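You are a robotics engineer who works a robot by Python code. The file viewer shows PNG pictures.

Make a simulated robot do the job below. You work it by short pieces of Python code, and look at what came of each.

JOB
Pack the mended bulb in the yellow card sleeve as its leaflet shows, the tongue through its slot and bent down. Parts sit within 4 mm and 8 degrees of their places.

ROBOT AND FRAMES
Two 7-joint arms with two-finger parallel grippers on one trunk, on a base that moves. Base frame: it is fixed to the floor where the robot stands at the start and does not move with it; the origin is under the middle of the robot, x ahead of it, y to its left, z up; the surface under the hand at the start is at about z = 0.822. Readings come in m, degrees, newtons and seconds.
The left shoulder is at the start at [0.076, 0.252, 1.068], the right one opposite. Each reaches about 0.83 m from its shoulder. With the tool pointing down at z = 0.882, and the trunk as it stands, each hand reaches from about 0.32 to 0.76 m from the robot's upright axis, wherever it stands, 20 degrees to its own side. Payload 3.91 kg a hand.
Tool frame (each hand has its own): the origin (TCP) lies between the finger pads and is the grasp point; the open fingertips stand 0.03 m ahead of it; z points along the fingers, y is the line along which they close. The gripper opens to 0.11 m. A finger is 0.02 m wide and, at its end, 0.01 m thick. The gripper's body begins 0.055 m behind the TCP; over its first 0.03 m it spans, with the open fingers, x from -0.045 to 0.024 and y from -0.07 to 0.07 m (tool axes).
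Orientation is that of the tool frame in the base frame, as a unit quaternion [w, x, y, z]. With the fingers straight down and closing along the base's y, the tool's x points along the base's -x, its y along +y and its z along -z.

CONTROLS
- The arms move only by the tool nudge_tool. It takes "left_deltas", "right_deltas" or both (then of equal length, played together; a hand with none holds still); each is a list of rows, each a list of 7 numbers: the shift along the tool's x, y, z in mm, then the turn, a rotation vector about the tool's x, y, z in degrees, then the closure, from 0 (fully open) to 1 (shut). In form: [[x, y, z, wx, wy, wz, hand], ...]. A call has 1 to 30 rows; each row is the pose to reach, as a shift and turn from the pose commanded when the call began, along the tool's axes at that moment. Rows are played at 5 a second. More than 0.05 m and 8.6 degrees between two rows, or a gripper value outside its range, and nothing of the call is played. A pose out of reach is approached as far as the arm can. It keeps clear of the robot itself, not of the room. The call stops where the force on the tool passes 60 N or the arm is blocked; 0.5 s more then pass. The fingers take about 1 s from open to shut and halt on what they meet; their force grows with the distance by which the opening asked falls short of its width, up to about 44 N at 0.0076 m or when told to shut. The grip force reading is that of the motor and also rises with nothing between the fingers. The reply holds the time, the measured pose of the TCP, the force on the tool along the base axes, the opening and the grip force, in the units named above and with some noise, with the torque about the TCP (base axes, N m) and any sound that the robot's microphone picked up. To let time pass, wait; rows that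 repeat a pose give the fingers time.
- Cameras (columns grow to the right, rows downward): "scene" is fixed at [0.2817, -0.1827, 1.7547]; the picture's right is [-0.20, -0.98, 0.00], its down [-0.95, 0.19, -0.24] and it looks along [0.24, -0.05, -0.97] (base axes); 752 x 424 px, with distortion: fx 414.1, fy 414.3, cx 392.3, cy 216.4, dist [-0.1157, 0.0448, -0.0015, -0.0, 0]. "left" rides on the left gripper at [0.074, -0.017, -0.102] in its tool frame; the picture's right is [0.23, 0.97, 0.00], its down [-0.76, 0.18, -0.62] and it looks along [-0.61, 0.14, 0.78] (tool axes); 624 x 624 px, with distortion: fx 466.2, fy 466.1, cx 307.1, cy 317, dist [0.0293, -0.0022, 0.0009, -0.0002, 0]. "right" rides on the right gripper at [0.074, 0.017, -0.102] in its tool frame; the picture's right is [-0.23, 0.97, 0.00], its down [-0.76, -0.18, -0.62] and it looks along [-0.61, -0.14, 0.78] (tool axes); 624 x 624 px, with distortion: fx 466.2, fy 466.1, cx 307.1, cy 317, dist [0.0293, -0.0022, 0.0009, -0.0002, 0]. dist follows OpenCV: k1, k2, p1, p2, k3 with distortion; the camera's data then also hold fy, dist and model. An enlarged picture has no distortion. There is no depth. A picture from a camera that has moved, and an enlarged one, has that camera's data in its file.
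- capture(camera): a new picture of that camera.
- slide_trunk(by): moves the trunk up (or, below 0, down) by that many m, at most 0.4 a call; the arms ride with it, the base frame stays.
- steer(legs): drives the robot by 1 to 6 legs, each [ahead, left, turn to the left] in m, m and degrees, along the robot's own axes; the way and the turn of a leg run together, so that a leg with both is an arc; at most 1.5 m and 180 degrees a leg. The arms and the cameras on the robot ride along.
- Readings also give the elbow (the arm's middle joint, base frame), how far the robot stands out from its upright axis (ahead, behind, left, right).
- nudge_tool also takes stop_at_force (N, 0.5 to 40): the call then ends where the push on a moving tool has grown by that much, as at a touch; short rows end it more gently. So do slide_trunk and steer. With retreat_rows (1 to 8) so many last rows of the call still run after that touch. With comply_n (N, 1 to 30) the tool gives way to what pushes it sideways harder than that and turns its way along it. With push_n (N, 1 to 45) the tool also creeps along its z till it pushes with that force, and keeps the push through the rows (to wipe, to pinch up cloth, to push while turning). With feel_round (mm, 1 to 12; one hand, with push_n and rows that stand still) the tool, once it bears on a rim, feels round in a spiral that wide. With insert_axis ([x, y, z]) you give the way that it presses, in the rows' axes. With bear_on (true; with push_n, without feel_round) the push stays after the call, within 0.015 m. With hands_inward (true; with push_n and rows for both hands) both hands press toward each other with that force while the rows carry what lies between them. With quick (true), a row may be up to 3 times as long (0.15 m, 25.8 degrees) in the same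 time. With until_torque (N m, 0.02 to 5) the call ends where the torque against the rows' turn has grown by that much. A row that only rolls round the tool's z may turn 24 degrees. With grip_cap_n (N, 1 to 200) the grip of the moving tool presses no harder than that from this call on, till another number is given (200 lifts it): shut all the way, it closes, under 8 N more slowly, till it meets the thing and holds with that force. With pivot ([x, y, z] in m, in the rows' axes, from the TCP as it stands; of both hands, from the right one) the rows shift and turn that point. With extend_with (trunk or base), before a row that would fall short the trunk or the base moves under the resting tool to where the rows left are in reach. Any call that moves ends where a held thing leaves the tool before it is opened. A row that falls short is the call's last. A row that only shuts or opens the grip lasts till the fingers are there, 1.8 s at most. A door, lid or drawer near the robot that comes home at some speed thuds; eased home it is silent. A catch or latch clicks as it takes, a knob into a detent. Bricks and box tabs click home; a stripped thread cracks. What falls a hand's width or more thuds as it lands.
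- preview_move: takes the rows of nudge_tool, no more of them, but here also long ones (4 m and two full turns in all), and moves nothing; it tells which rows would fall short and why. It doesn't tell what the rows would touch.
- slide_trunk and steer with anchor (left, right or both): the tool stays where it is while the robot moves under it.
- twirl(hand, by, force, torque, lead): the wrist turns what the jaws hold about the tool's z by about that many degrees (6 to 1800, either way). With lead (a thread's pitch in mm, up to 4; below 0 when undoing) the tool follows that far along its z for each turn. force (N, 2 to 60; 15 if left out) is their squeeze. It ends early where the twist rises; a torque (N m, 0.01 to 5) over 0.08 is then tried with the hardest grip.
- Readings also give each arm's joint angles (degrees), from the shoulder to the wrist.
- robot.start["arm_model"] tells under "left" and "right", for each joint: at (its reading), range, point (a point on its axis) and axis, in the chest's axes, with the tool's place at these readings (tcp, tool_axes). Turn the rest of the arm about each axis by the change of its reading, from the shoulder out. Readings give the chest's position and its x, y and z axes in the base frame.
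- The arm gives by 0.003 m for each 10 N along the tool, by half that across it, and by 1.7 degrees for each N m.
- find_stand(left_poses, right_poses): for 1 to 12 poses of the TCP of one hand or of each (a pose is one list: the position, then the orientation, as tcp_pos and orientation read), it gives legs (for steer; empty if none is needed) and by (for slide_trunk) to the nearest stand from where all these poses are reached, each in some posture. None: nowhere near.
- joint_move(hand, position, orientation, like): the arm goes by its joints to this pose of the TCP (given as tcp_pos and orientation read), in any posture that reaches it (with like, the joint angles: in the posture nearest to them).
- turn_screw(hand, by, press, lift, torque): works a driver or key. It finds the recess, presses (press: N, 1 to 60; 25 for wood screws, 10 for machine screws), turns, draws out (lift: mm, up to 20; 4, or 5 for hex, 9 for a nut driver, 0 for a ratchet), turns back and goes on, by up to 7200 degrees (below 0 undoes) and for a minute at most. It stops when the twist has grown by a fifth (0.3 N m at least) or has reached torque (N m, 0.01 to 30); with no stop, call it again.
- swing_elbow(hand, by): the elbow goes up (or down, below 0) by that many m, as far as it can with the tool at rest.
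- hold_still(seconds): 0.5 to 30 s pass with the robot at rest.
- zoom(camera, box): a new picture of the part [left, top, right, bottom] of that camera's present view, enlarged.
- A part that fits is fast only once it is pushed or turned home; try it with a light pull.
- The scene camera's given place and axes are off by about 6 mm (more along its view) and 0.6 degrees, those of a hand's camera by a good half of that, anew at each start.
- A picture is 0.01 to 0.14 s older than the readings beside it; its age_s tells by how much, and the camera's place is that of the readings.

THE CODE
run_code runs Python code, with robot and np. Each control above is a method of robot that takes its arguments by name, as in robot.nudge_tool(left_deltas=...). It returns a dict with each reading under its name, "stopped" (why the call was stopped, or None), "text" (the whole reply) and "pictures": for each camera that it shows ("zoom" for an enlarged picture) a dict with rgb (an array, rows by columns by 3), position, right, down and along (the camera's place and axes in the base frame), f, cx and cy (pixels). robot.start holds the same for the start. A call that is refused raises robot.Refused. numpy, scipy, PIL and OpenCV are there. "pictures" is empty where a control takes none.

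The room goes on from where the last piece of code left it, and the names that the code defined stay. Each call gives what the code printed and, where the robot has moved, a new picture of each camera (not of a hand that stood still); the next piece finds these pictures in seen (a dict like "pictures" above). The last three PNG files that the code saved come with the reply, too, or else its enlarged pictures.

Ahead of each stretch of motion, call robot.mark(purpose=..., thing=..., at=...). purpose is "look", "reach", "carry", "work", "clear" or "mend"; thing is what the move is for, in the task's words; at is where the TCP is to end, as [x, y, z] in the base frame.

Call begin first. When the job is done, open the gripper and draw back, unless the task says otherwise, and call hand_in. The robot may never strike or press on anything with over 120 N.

Request:
begin()

```text
The code runs in /workdir/runs/start0.
clock: 0.0
left_tcp_pos: [0.4306, -0.0386, 1.0686]
left_orientation: [0.0, -0.002, 1.0, 0.0]
left_contact_force: [-0.1, 0.1, 0.3]
left_moment: [0.0, 0.0, 0.0]
left_width: 0.1102
left_finger_force: 0.1
left_joint angles: [134.2, 4.2, -70.9, 89.7, -77.1, 109.6, -90.2]
left_elbow: [0.3998, 0.2489, 1.1477]
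right_tcp_pos: [0.35, -0.4233, 1.1134]
right_orientation: [0.001, 0.001, 1.0, 0.0]
right_contact_force: [0.9, -0.3, 0.6]
right_moment: [-0.01, -0.04, 0.0]
right_width: 0.11
right_finger_force: 0.0
right_joint angles: [37.4, 111.1, 24.3, 114.1, 122.7, -106.4, 32.6]
right_elbow: [0.0896, -0.5573, 1.2023]
trunk travel left (down, up): [-0.332, 0.183]
robot x, y, heading: [-0.0, 0.0017, 0.1]
stands out: [0.488, 0.31, 0.319, 0.636]
chest position: [0.0584, 0.0009, 1.0793]
chest axes: [[0.8492, 0.0, -0.5281], [0.0, 1.0, 0.0], [0.5281, 0.0, 0.8492]]
at 0 s; pictures: scene, right, left
```

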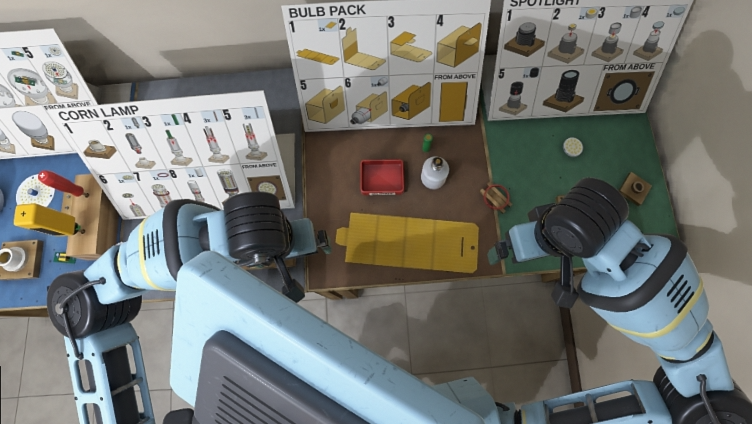

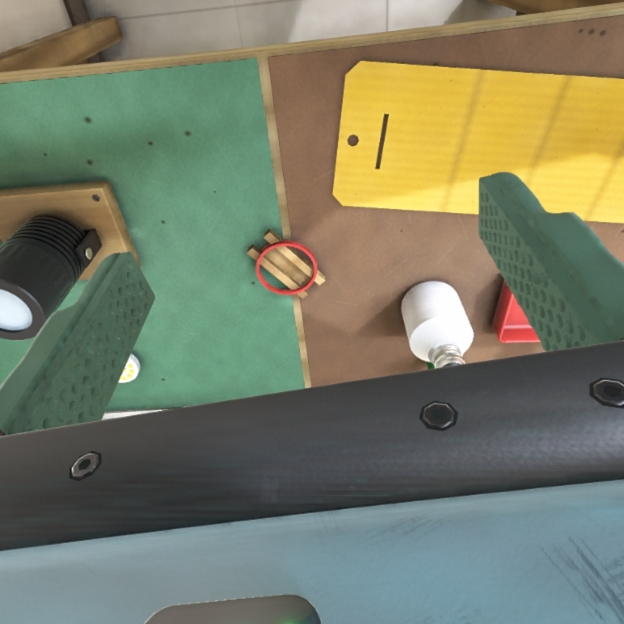

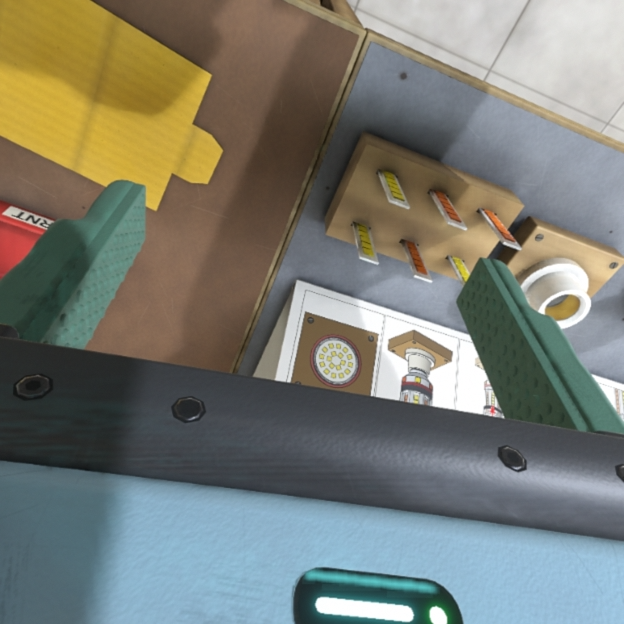

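```python
from PIL import Image
import cv2
def save(p,name,scale=1):
    im=Image.fromarray(np.asarray(p['rgb']).astype(np.uint8))
    if scale!=1: im=im.resize((int(im.width*scale),int(im.height*scale)),Image.LANCZOS)
    im.save(name)
r=robot.zoom(camera='scene',box=[280,0,500,135]); p=r['pictures']['zoom']; print(p['rgb'].shape, {k:v for k,v in p.items() if k!='rgb'}); save(p,'leaf.png',1.5)
r=robot.zoom(camera='scene',box=[300,120,520,300]); p=r['pictures']['zoom']; save(p,'tab.png',1.5)
print(robot.start.keys()); print(robot.start['arm_model'])
```

```text
(421, 752, 3) {'position': array([ 0.2817, -0.1827,  1.7547]), 'right': array([-0.1995, -0.9799,  0.    ]), 'down': array([-0.9501,  0.1934, -0.2449]), 'along': array([ 0.24  , -0.0489, -0.9695]), 'f': 1223.8, 'cx': 383.1, 'cy': 661.8, 'age_s': 0.094}
dict_keys(['stopped', 'text', 'clock', 'left_tcp_pos', 'left_orientation', 'left_contact_force', 'left_moment', 'left_width', 'left_finger_force', 'left_joint angles', 'left_elbow', 'right_tcp_pos', 'right_orientation', 'right_contact_force', 'right_moment', 'right_width', 'right_finger_force', 'right_joint angles', 'right_elbow', 'trunk travel left (down, up)', 'robot x, y, heading', 'stands out', 'chest position', 'chest axes', 'pictures', 'arm_model'])
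{'left': {'at': [134.2, 4.24, -70.91, 89.68, -77.07, 109.6, -90.16], 'range': [[-66.0, 170.0], [-23.0, 147.0], [-147.0, 147.0], [2.0, 144.0], [-164.0, 164.0], [-115.0, 115.0], [-172.0, 172.0]], 'point': [[0.02, 0.182, 0.0], [0.02, 0.252, 0.0], [0.0914, 0.2594, 0.0694], [0.2526, 0.2483, 0.2399], [0.257, 0.1581, 0.2889], [0.2206, -0.0387, 0.3489], [0.2497, -0.0387, 0.3022]], 'axis': [[0.0, -1.0, 0.0], [-0.6972, 0.0, 0.7169], [-0.7149, -0.0739, -0.6953], [0.6762, -0.3261, -0.6606], [0.174, 0.942, -0.287], [0.8491, 0.0041, 0.5283], [-0.5283, 0.0001, 0.8491]], 'slides': [False, False, False, False, False, False, False], 'tcp': [0.321, -0.0387, 0.1875], 'tool_axes': [[-0.8491, -0.0014, -0.5283], [-0.0011, 1.0, -0.0008], [0.5283, -0.0001, -0.8491]]}, 'right': {'at': [37.39, 111.06, 24.26, 114.13, 122.68, -106.37, 32.61], 'range': [[-66.0, 170.0], [-23.0, 147.0], [-147.0, 147.0], [2.0, 144.0], [-164.0, 164.0], [-115.0, 115.0], [-172.0, 172.0]], 'point': [[0.02, -0.182, 0.0], [0.02, -0.252, 0.0], [-0.0018, -0.3452, 0.0285], [-0.0379, -0.5581, 0.1208], [0.015, -0.5311, 0.2046], [0.1274, -0.4233, 0.3439], [0.1565, -0.4233, 0.2972]], 'axis': [[0.0, -1.0, 0.0], [-0.7945, 0.0, -0.6072], [-0.2182, -0.9332, 0.2856], [-0.843, 0.3277, 0.4265], [0.5378, 0.5163, 0.6664], [0.4567, -0.8429, 0.2845], [0.5283, -0.0003, -0.849]], 'slides': [False, False, False, False, False, False, False], 'tcp': [0.2278, -0.4233, 0.1825], 'tool_axes': [[-0.849, 0.001, -0.5283], [0.001, 1.0, 0.0003], [0.5283, -0.0003, -0.849]]}}
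at 0 s; pictures: leaf.png, tab.png
```

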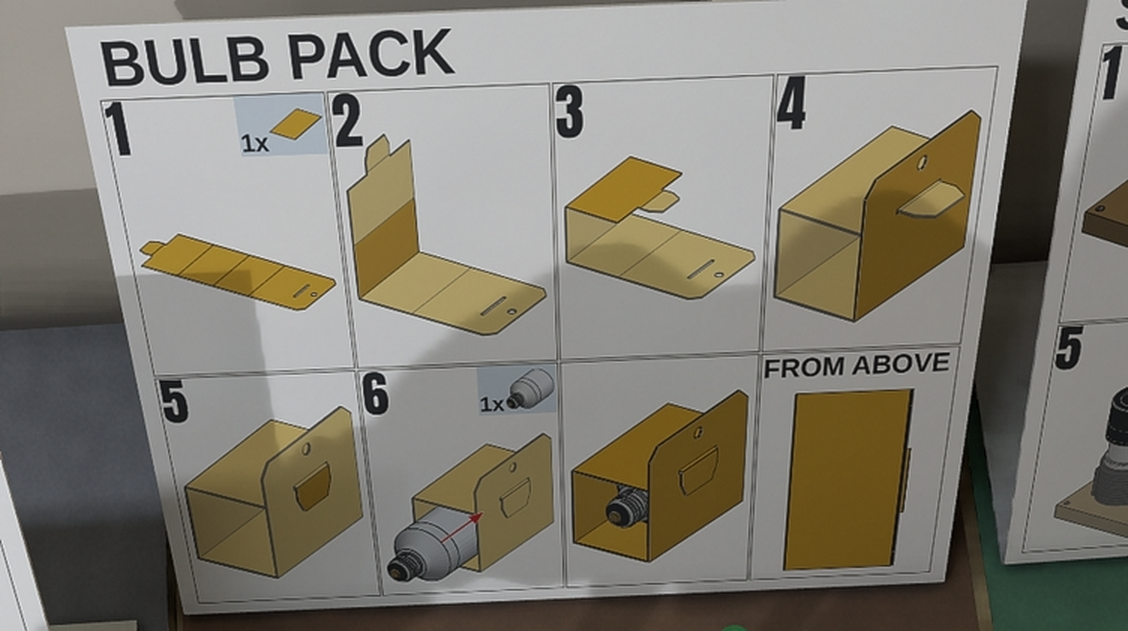

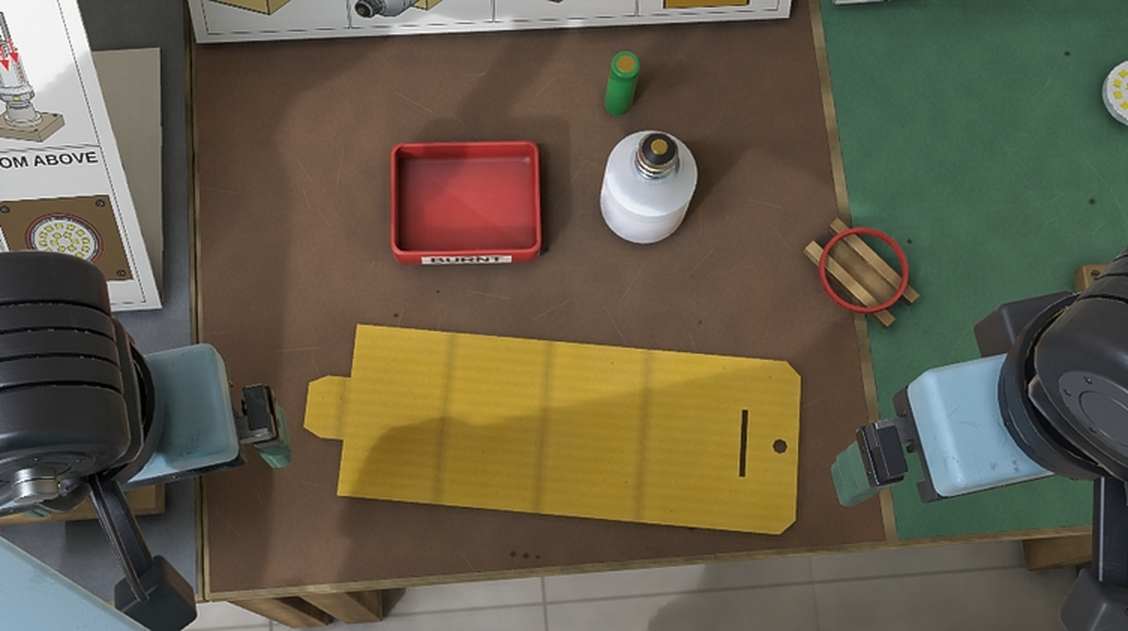

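```python
for i,b in enumerate([[335,10,440,78],[385,5,490,75],[295,68,400,128]]):
    r=robot.zoom(camera='scene',box=b); p=r['pictures']['zoom']; save(p,f'leaf{i}.png',1.7)
```

```text
at 0 s; pictures: leaf0.png, leaf1.png, leaf2.png
```

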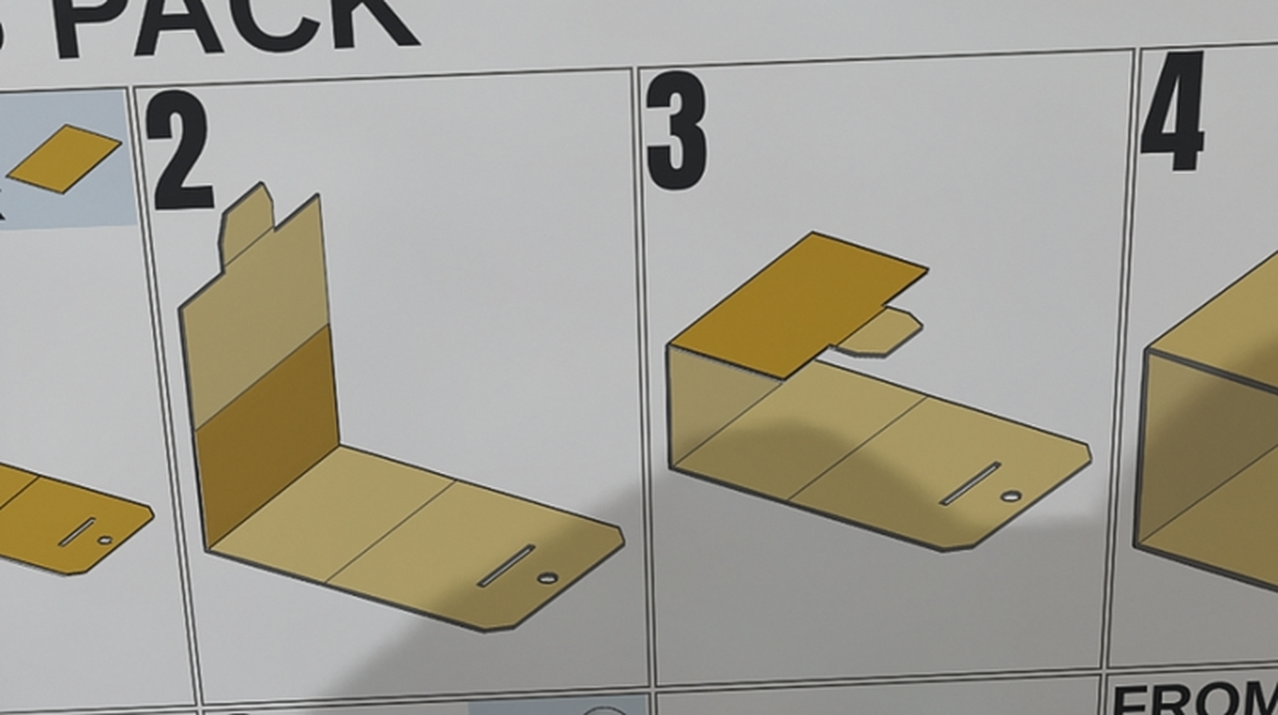

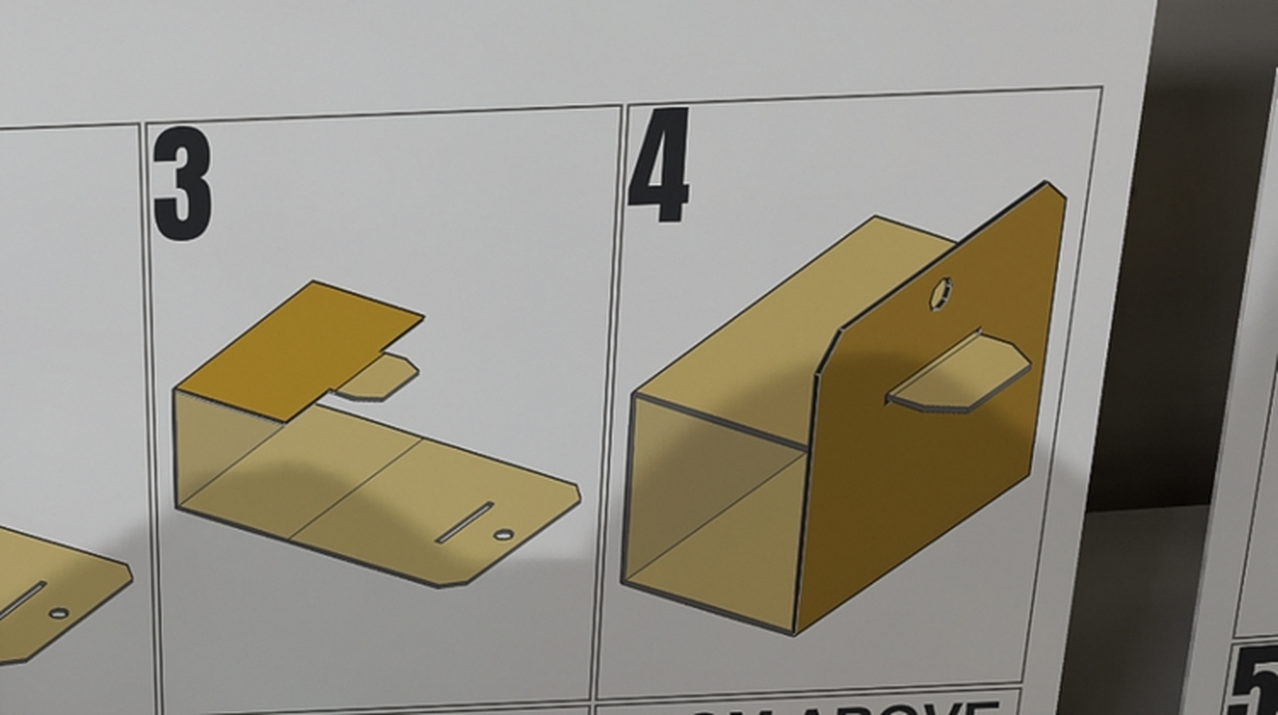

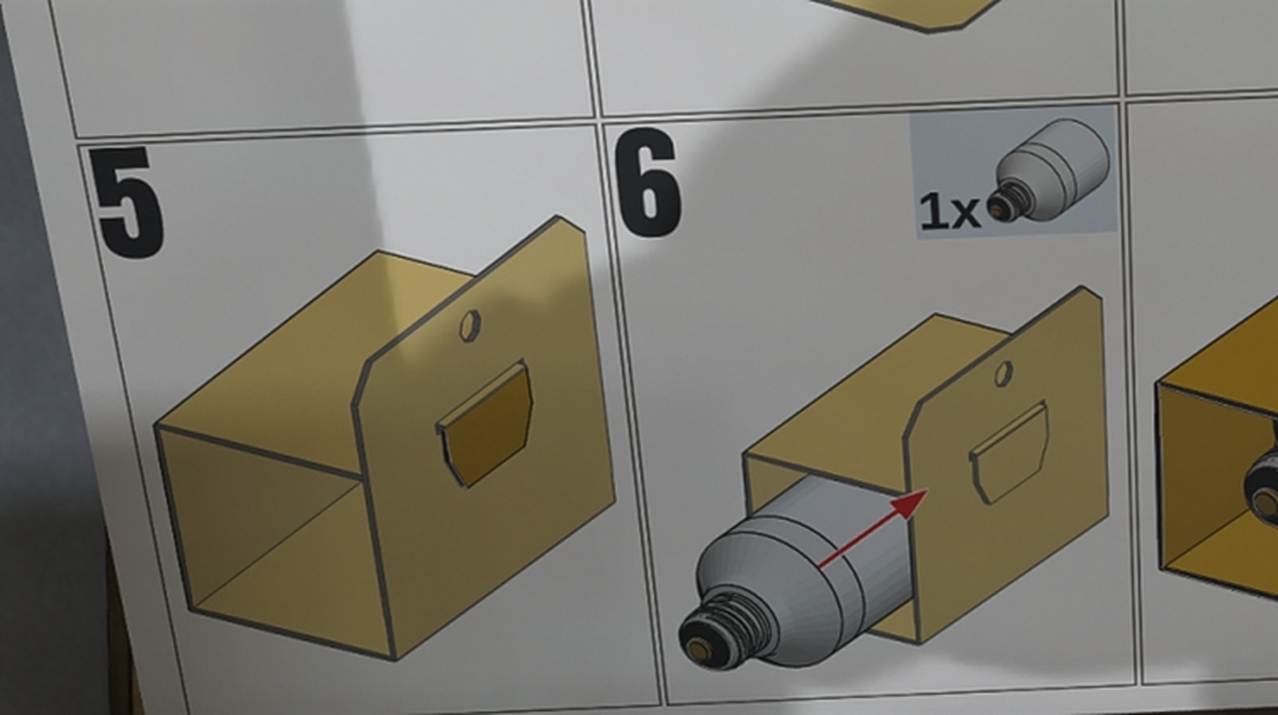

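```python
Z={}
for i,b in enumerate([[380,65,485,128],[325,195,490,285],[395,130,475,200]]):
    r=robot.zoom(camera='scene',box=b); p=r['pictures']['zoom']; Z[i]=p; save(p,f'z{i}.png',1.7); print({k:v for k,v in p.items() if k!='rgb'},p['rgb'].shape)
```

```text
{'position': array([ 0.2817, -0.1827,  1.7547]), 'right': array([-0.1995, -0.9799,  0.    ]), 'down': array([-0.9501,  0.1934, -0.2449]), 'along': array([ 0.24  , -0.0489, -0.9695]), 'f': 2660.9, 'cx': 112.5, 'cy': 990.7, 'age_s': 0.094} (421, 752, 3)
{'position': array([ 0.2817, -0.1827,  1.7547]), 'right': array([-0.1995, -0.9799,  0.    ]), 'down': array([-0.9501,  0.1934, -0.2449]), 'along': array([ 0.24  , -0.0489, -0.9695]), 'f': 1870.0, 'cx': 306.0, 'cy': 102.2, 'age_s': 0.094} (421, 752, 3)
{'position': array([ 0.2817, -0.1827,  1.7547]), 'right': array([-0.1995, -0.9799,  0.    ]), 'down': array([-0.9501,  0.1934, -0.2449]), 'along': array([ 0.24  , -0.0489, -0.9695]), 'f': 2461.4, 'cx': 119.9, 'cy': 517.8, 'age_s': 0.094} (421, 752, 3)
at 0 s; pictures: z0.png, z1.png, z2.png
```

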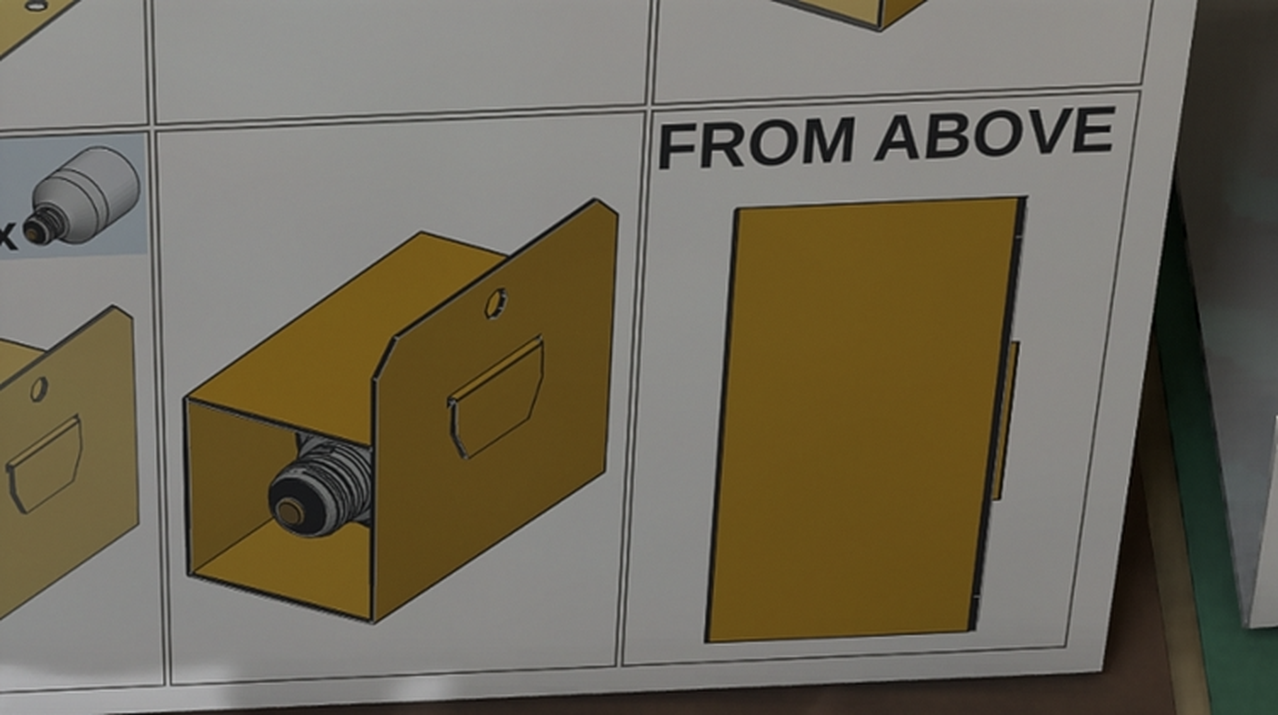

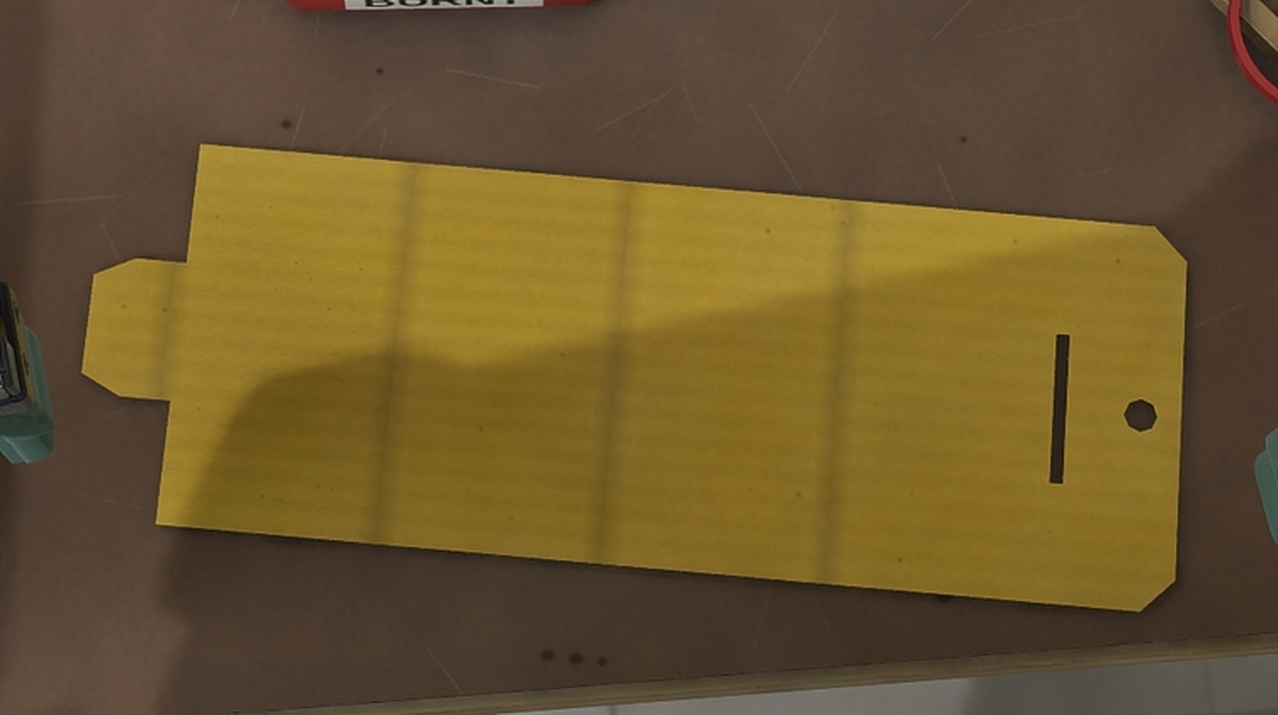

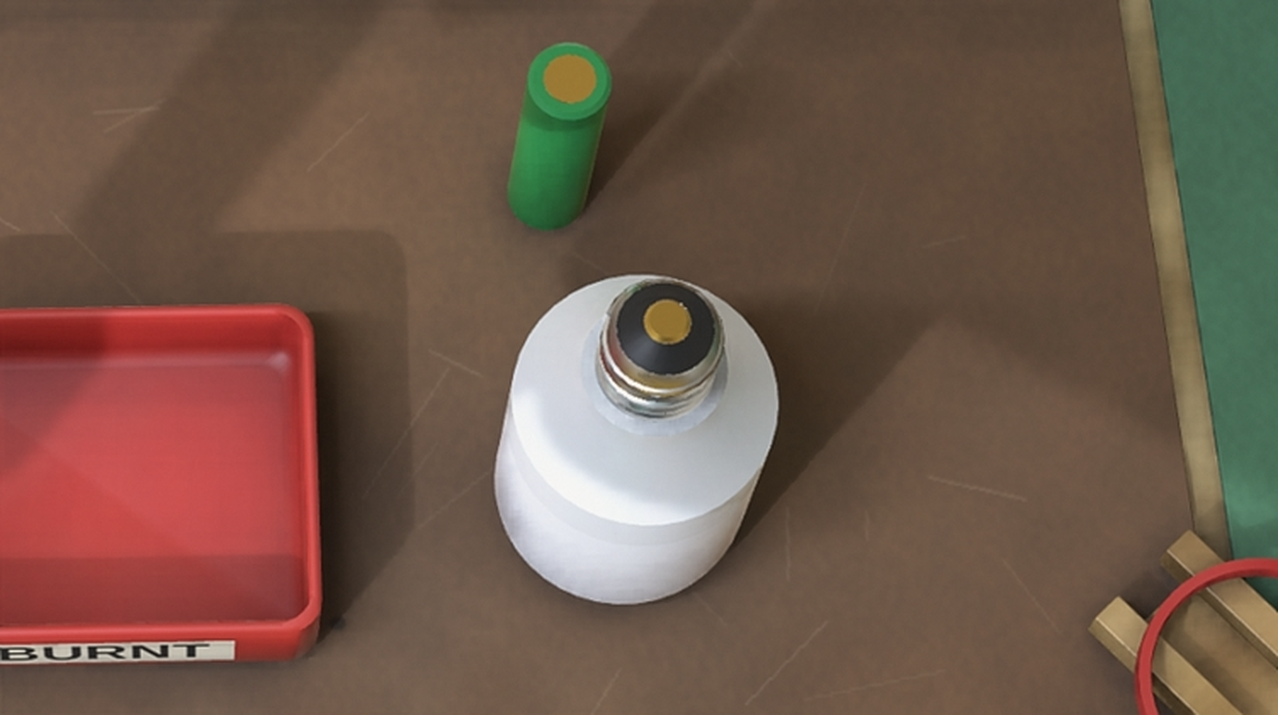

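```python
from scipy.spatial.transform import Rotation as Rot
np.set_printoptions(precision=4,suppress=True,linewidth=160)
def ray(p,u,v):
    if 'dist' in p and p.get('dist') is not None:
        K=np.array([[p['f'],0,p['cx']],[0,p.get('fy',p['f']),p['cy']],[0,0,1]])
        x,y=cv2.undistortPoints(np.array([[[u,v]]],float),K,np.array(p['dist'],float))[0,0]
    else:
        x=(u-p['cx'])/p['f']; y=(v-p['cy'])/p['f']
    d=np.array(p['along'])+x*np.array(p['right'])+y*np.array(p['down'])
    return np.array(p['position'],float),d/np.linalg.norm(d)
def onz(p,u,v,z):
    o,d=ray(p,u,v); return o+d*(z-o[2])/d[2]
def proj(p,X):
    X=np.asarray(X,float)-np.array(p['position'])
    x=X@np.array(p['right']);y=X@np.array(p['down']);z=X@np.array(p['along'])
    x=x/z;y=y/z
    if 'dist' in p and p.get('dist') is not None:
        k1,k2,p1,p2,k3=p['dist']; r2=x*x+y*y; s=1+k1*r2+k2*r2*r2+k3*r2**3
        x,y=x*s+2*p1*x*y+p2*(r2+2*x*x), y*s+p1*(r2+2*y*y)+2*p2*x*y
    return np.stack([p['cx']+p['f']*x,p['cy']+p.get('fy',p['f'])*y],-1)
def tri(rays):
    A=np.zeros((3,3));b=np.zeros(3)
    for o,d in rays:
        M=np.eye(3)-np.outer(d,d);A+=M;b+=M@o
    X=np.linalg.solve(A,b)
    return X,[float(np.linalg.norm(np.cross(X-o,d))) for o,d in rays]
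def sp(u,v,s): return ((u+.5)/s-.5,(v+.5)/s-.5)
pts={'A_far':(201,144),'A_near':(156,524),'c1f':(414,162),'c1n':(377,543),'c2f':(630,181),'c2n':(600,563),'c3f':(850,200),'c3n':(824,583),'Dfar1':(1155,226),'Dfar2':(1187,262),'Dn2':(1175,580),'Dn1':(1140,611),'slot_fl':(1057,335),'slot_fr':(1069,336),'slot_nl':(1050,482),'slot_nr':(1063,483),'hole':(1140,415),'t_root_f':(186,263),'t_root_n':(170,401),'t_f':(136,258),'t_n':(120,397),'tip_f':(94,274),'tip_n':(82,372),'edge1':(300,712),'edge2':(1270,632)}
W={}
for k,(u,v) in pts.items():
    W[k]=onz(Z[1],*sp(u,v,1.7),0.823); print(k,W[k])
S0=robot.start['pictures']
print({k:v for k,v in S0['right'].items() if k!='rgb'})
ZR=robot.zoom(camera='right',box=[320,0,624,304])['pictures']['zoom']; save(ZR,'zr.png',1.7)
ZL=robot.zoom(camera='left',box=[0,0,260,260])['pictures']['zoom']; save(ZL,'zl.png',1.7)
ZB=robot.zoom(camera='right',box=[370,260,510,400])['pictures']['zoom']; save(ZB,'zb.png',1.5)
```

```text
A_far [ 0.5409 -0.1367  0.823 ]
A_near [ 0.4297 -0.1035  0.823 ]
c1f [ 0.5225 -0.1989  0.823 ]
c1n [ 0.4112 -0.1661  0.823 ]
c2f [ 0.5036 -0.2617  0.823 ]
c2n [ 0.3924 -0.2291  0.823 ]
c3f [ 0.4846 -0.3255  0.823 ]
c3n [ 0.3736 -0.2921  0.823 ]
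Dfar1 [ 0.4584 -0.4136  0.823 ]
Dfar2 [ 0.4458 -0.4203  0.823 ]
Dn2 [ 0.354 -0.393  0.823]
Dn1 [ 0.3472 -0.3808  0.823 ]
slot_fl [ 0.4319 -0.3767  0.823 ]
slot_fr [ 0.4308 -0.3802  0.823 ]
slot_nl [ 0.3893 -0.3641  0.823 ]
slot_nr [ 0.3883 -0.3678  0.823 ]
hole [ 0.4035 -0.395   0.823 ]
t_root_f [ 0.5054 -0.1258  0.823 ]
t_root_n [ 0.465  -0.1138  0.823 ]
t_f [ 0.5099 -0.1114  0.823 ]
t_n [ 0.4692 -0.0995  0.823 ]
tip_f [ 0.5076 -0.0982  0.823 ]
tip_n [ 0.4788 -0.0897  0.823 ]
edge1 [ 0.3675 -0.135   0.823 ]
edge2 [ 0.3337 -0.4164  0.823 ]
{'position': array([ 0.2748, -0.4054,  1.2151]), 'right': array([0.2274, 0.9738, 0.0001]), 'down': array([ 0.7617, -0.1779,  0.623 ]), 'along': array([ 0.6067, -0.1416, -0.7822]), 'f': 466.2, 'cx': 307.1, 'cy': 317.0, 'fy': 466.1, 'dist': array([ 0.0293, -0.0022,  0.0009, -0.0002,  0.    ]), 'model': 'radial', 'age_s': 0.031}
at 0 s; pictures: zr.png, zl.png, zb.png
```

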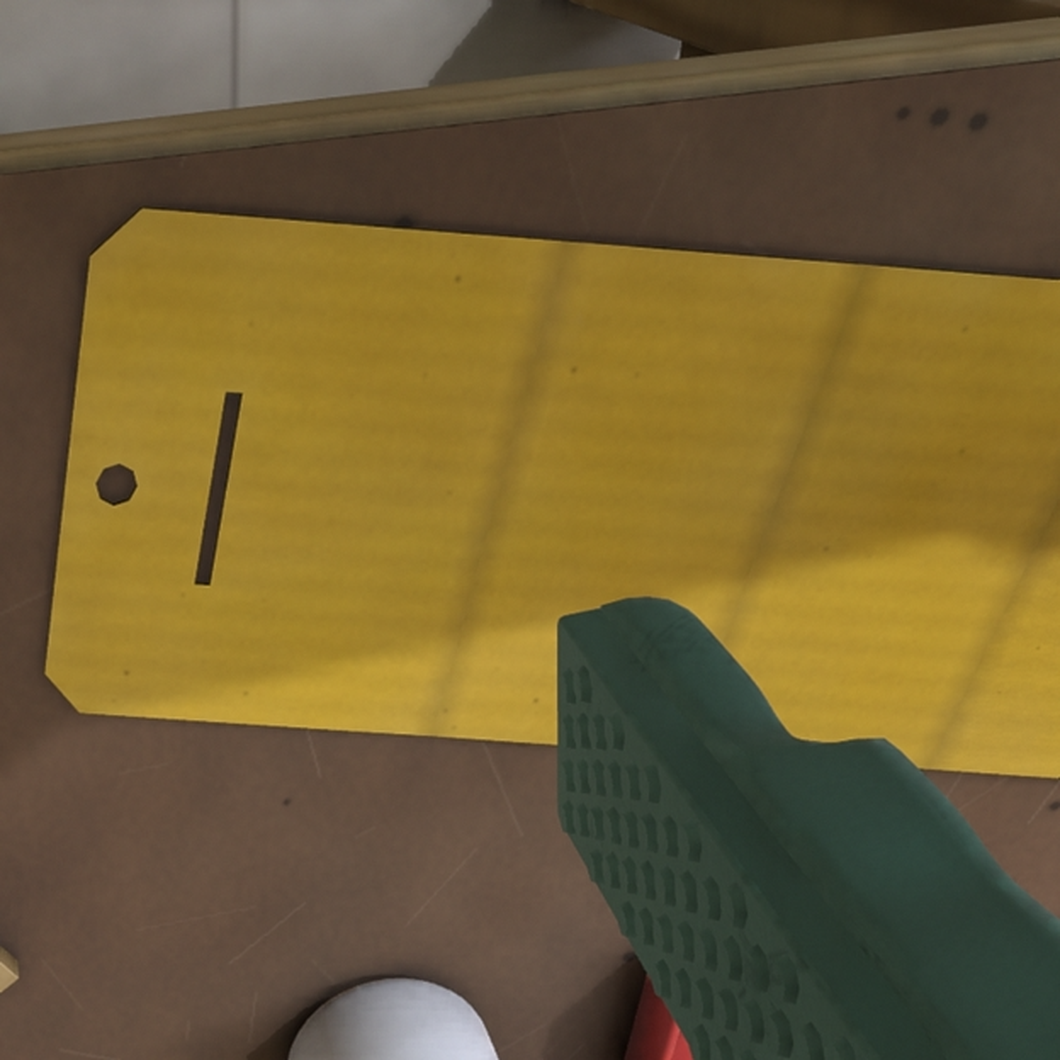

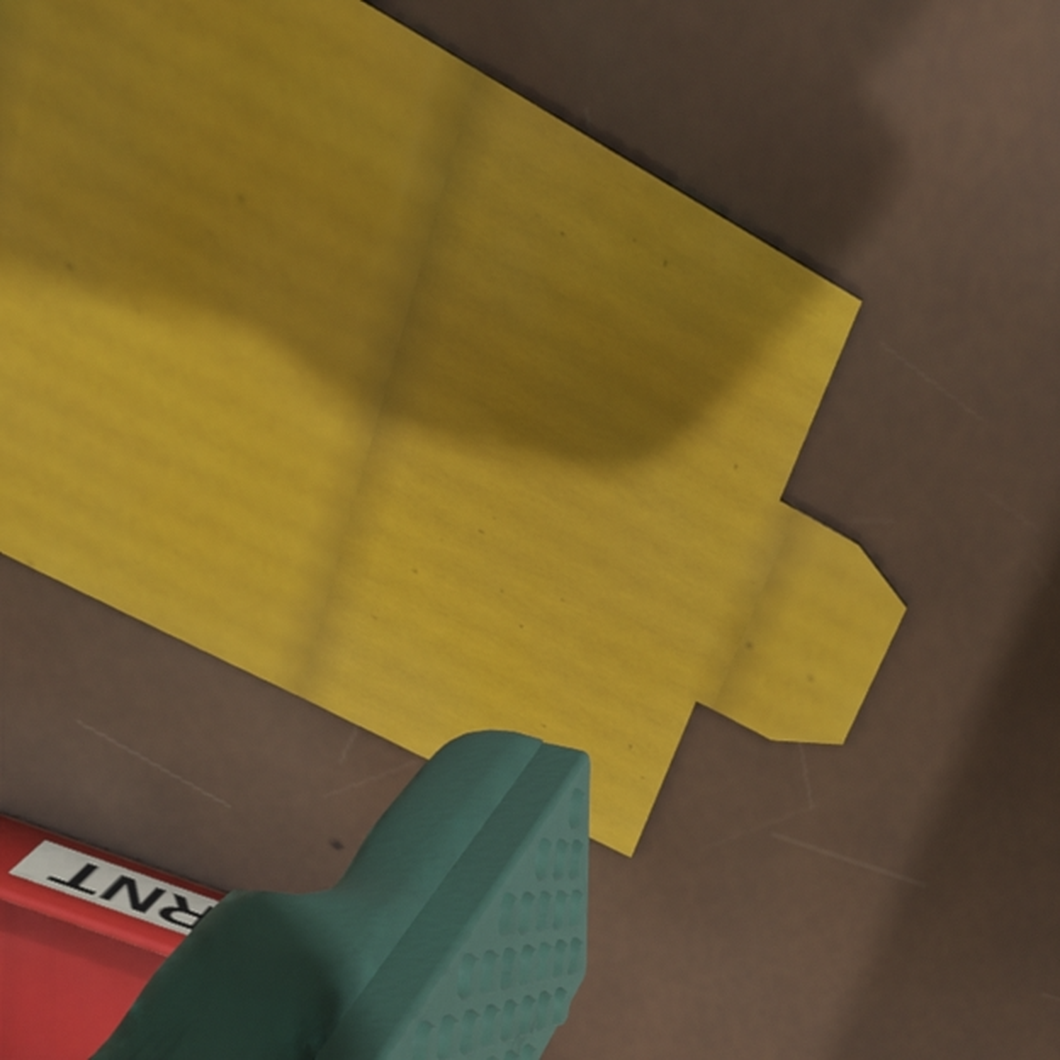

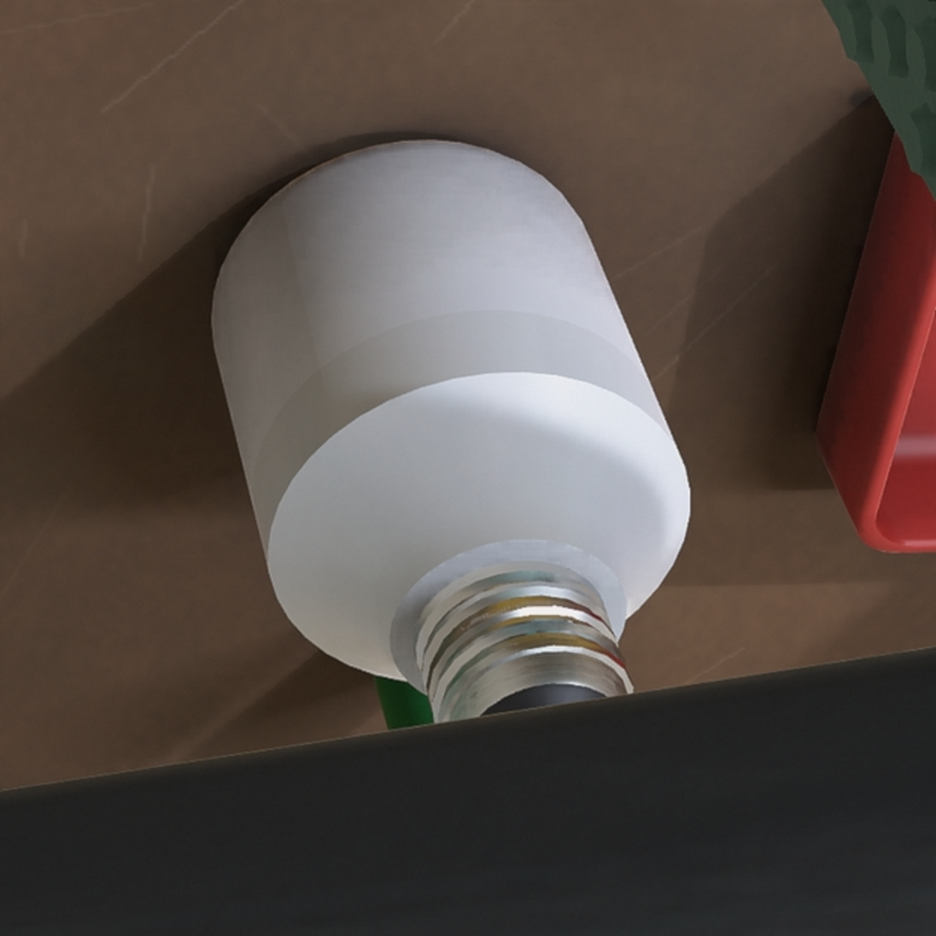

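```python
pr={'Dn1':(142,208),'Dn2':(90,257),'Dfar2':(45,674),'Dfar1':(80,713),'slot_nr':(226,393),'slot_nl':(242,394),'slot_fr':(195,584),'slot_fl':(210,585),'hole':(116,484),'c3n':(566,242),'c3f':(433,735),'c2n':(864,265),'c1f':(930,769)}
pl={'A_near':(861,301),'t_root_n':(780,500),'t_n':(860,544),'tip_n':(906,608),'tip_f':(843,744),'t_f':(772,741),'t_root_f':(696,701),'A_far':(632,856),'c1n':(467,62),'c1f':(308,697)}
for cam,pp in ((ZR,pr),(ZL,pl)):
    for k,(u,v) in pp.items():
        a=onz(cam,*sp(u,v,1.7),0.823); X,e=tri([ray(cam,*sp(u,v,1.7)),ray(Z[1],*sp(*pts[k],1.7))])
        print(k,a,(a-W[k])*1000,X,np.round(e,4))
for nm,a,b,cam in [('dot3',(546,655),(977,121),ZR),('dot2',(575,658),(939,117),ZR),('dot1',(602,661),(903,113),ZR),('d',(963,139),(287,801),ZR),('dl',(286,124),(336,844),ZL)]:
    print(nm,onz(Z[1],*sp(*a,1.7),.822),onz(cam,*sp(*b,1.7),.822),tri([ray(cam,*sp(*b,1.7)),ray(Z[1],*sp(*a,1.7))]))
```

```text
Dn1 [ 0.3504 -0.3824  0.823 ] [ 3.1302 -1.6052  0.    ] [ 0.3488 -0.3817  0.8224] [0.0017 0.0017]
Dn2 [ 0.3571 -0.3948  0.823 ] [ 3.1685 -1.7613  0.    ] [ 0.3556 -0.394   0.8227] [0.0018 0.0018]
Dfar2 [ 0.4483 -0.4228  0.823 ] [ 2.5667 -2.4534  0.    ] [ 0.4467 -0.4214  0.824 ] [0.0017 0.0017]
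Dfar1 [ 0.4607 -0.4161  0.823 ] [ 2.2732 -2.4482  0.    ] [ 0.4594 -0.4149  0.8234] [0.0016 0.0016]
slot_nr [ 0.3916 -0.3698  0.823 ] [ 3.3352 -1.9923  0.    ] [ 0.3899 -0.3688  0.8232] [0.0019 0.0019]
slot_nl [ 0.3927 -0.3663  0.823 ] [ 3.3204 -2.1772  0.    ] [ 0.391  -0.3653  0.8226] [0.0019 0.0019]
slot_fr [ 0.4339 -0.3827  0.823 ] [ 3.0677 -2.5934  0.    ] [ 0.4323 -0.3815  0.823 ] [0.0019 0.0019]
slot_fl [ 0.435  -0.3792  0.823 ] [ 3.1347 -2.5108  0.    ] [ 0.4333 -0.378   0.8233] [0.0019 0.0019]
hole [ 0.406  -0.3974  0.823 ] [ 2.4901 -2.3952  0.    ] [ 0.4049 -0.3964  0.822 ] [0.0017 0.0017]
c3n [ 0.3775 -0.2947  0.823 ] [ 3.8957 -2.5909  0.    ] [ 0.376  -0.2933  0.8207] [0.0023 0.0023]
c3f [ 0.4875 -0.3284  0.823 ] [ 2.8426 -2.9449  0.    ] [ 0.4864 -0.327   0.822 ] [0.002 0.002]
c2n [ 0.3968 -0.2319  0.823 ] [ 4.3575 -2.83    0.    ] [ 0.3951 -0.2301  0.8207] [0.0025 0.0025]
c1f [ 0.5269 -0.2021  0.823 ] [ 4.3874 -3.2901  0.    ] [ 0.525  -0.2004  0.822 ] [0.0027 0.0027]
A_near [ 0.4395 -0.1013  0.823 ] [9.8212 2.1738 0.    ] [ 0.4337 -0.1022  0.8275] [0.0049 0.0049]
t_root_n [ 0.4742 -0.1117  0.823 ] [9.2179 2.115  0.    ] [ 0.4671 -0.1123  0.8321] [0.0044 0.0044]
t_n [ 0.4785 -0.0974  0.823 ] [9.3867 2.1109 0.    ] [ 0.4703 -0.0981  0.8358] [0.0044 0.0044]
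tip_n [ 0.4879 -0.0881  0.823 ] [9.0847 1.5502 0.    ] [ 0.4783 -0.0889  0.84  ] [0.0039 0.0039]
tip_f [ 0.5161 -0.0966  0.823 ] [8.5578 1.5243 0.    ] [ 0.5064 -0.0971  0.8384] [0.0035 0.0035]
t_f [ 0.5186 -0.1097  0.823 ] [8.6784 1.637  0.    ] [ 0.5094 -0.1099  0.8364] [0.0036 0.0036]
t_root_f [ 0.514 -0.124  0.823] [8.6058 1.748  0.    ] [ 0.5059 -0.1241  0.8338] [0.0038 0.0038]
A_far [ 0.5485 -0.1346  0.823 ] [7.5976 2.0876 0.    ] [ 0.5411 -0.1348  0.8314] [0.0034 0.0034]
c1n [ 0.42   -0.1635  0.823 ] [8.8011 2.5795 0.    ] [ 0.4164 -0.1654  0.8179] [0.0045 0.0045]
c1f [ 0.5296 -0.1941  0.823 ] [7.1561 4.7339 0.    ] [ 0.5267 -0.1968  0.8209] [0.0042 0.0042]
dot3 [ 0.3694 -0.2082  0.822 ] [ 0.374  -0.2116  0.822 ] (array([ 0.3723, -0.2091,  0.8181]), [0.0026508939902305808, 0.002650893990230682])
dot2 [ 0.3669 -0.2163  0.822 ] [ 0.3714 -0.2193  0.822 ] (array([ 0.3697, -0.2172,  0.8187]), [0.0025952850759013006, 0.002595285075901479])
dot1 [ 0.3645 -0.2238  0.822 ] [ 0.369  -0.2267  0.822 ] (array([ 0.3672, -0.2247,  0.819 ]), [0.0025538271457367263, 0.002553827145736813])
d [ 0.4966 -0.3635  0.822 ] [ 0.4985 -0.367   0.822 ] (array([ 0.4985, -0.3655,  0.8194]), [0.0018800603072023467, 0.001880060307202464])
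dl [ 0.5422 -0.163   0.822 ] [ 0.5596 -0.1912  0.822 ] (array([ 0.5229, -0.1651,  0.8875]), [0.0012111101881989125, 0.0012111101881987836])
at 0 s; pictures: none, as the robot has not moved
```

```python
a=robot.zoom(camera='left',box=[135,110,239,214])['pictures']['zoom']
b=robot.zoom(camera='right',box=[325,50,429,154])['pictures']['zoom']
Image.fromarray(np.hstack([a['rgb'],b['rgb']])).save('e.png')
a=robot.zoom(camera='left',box=[440,240,624,440])['pictures']['zoom']
b=robot.zoom(camera='right',box=[440,160,624,360])['pictures']['zoom']
Image.fromarray(np.hstack([a['rgb'],b['rgb']])).save('f.png')
a=robot.zoom(camera='scene',box=[470,170,690,320])['pictures']['zoom']
b=robot.zoom(camera='scene',box=[170,180,350,310])['pictures']['zoom']
Image.fromarray(np.vstack([a['rgb'],b['rgb']])).resize((1128,1263),Image.LANCZOS).save('g.png'); GA,GB=a,b
```

```text
at 0 s; pictures: e.png, f.png, g.png
```

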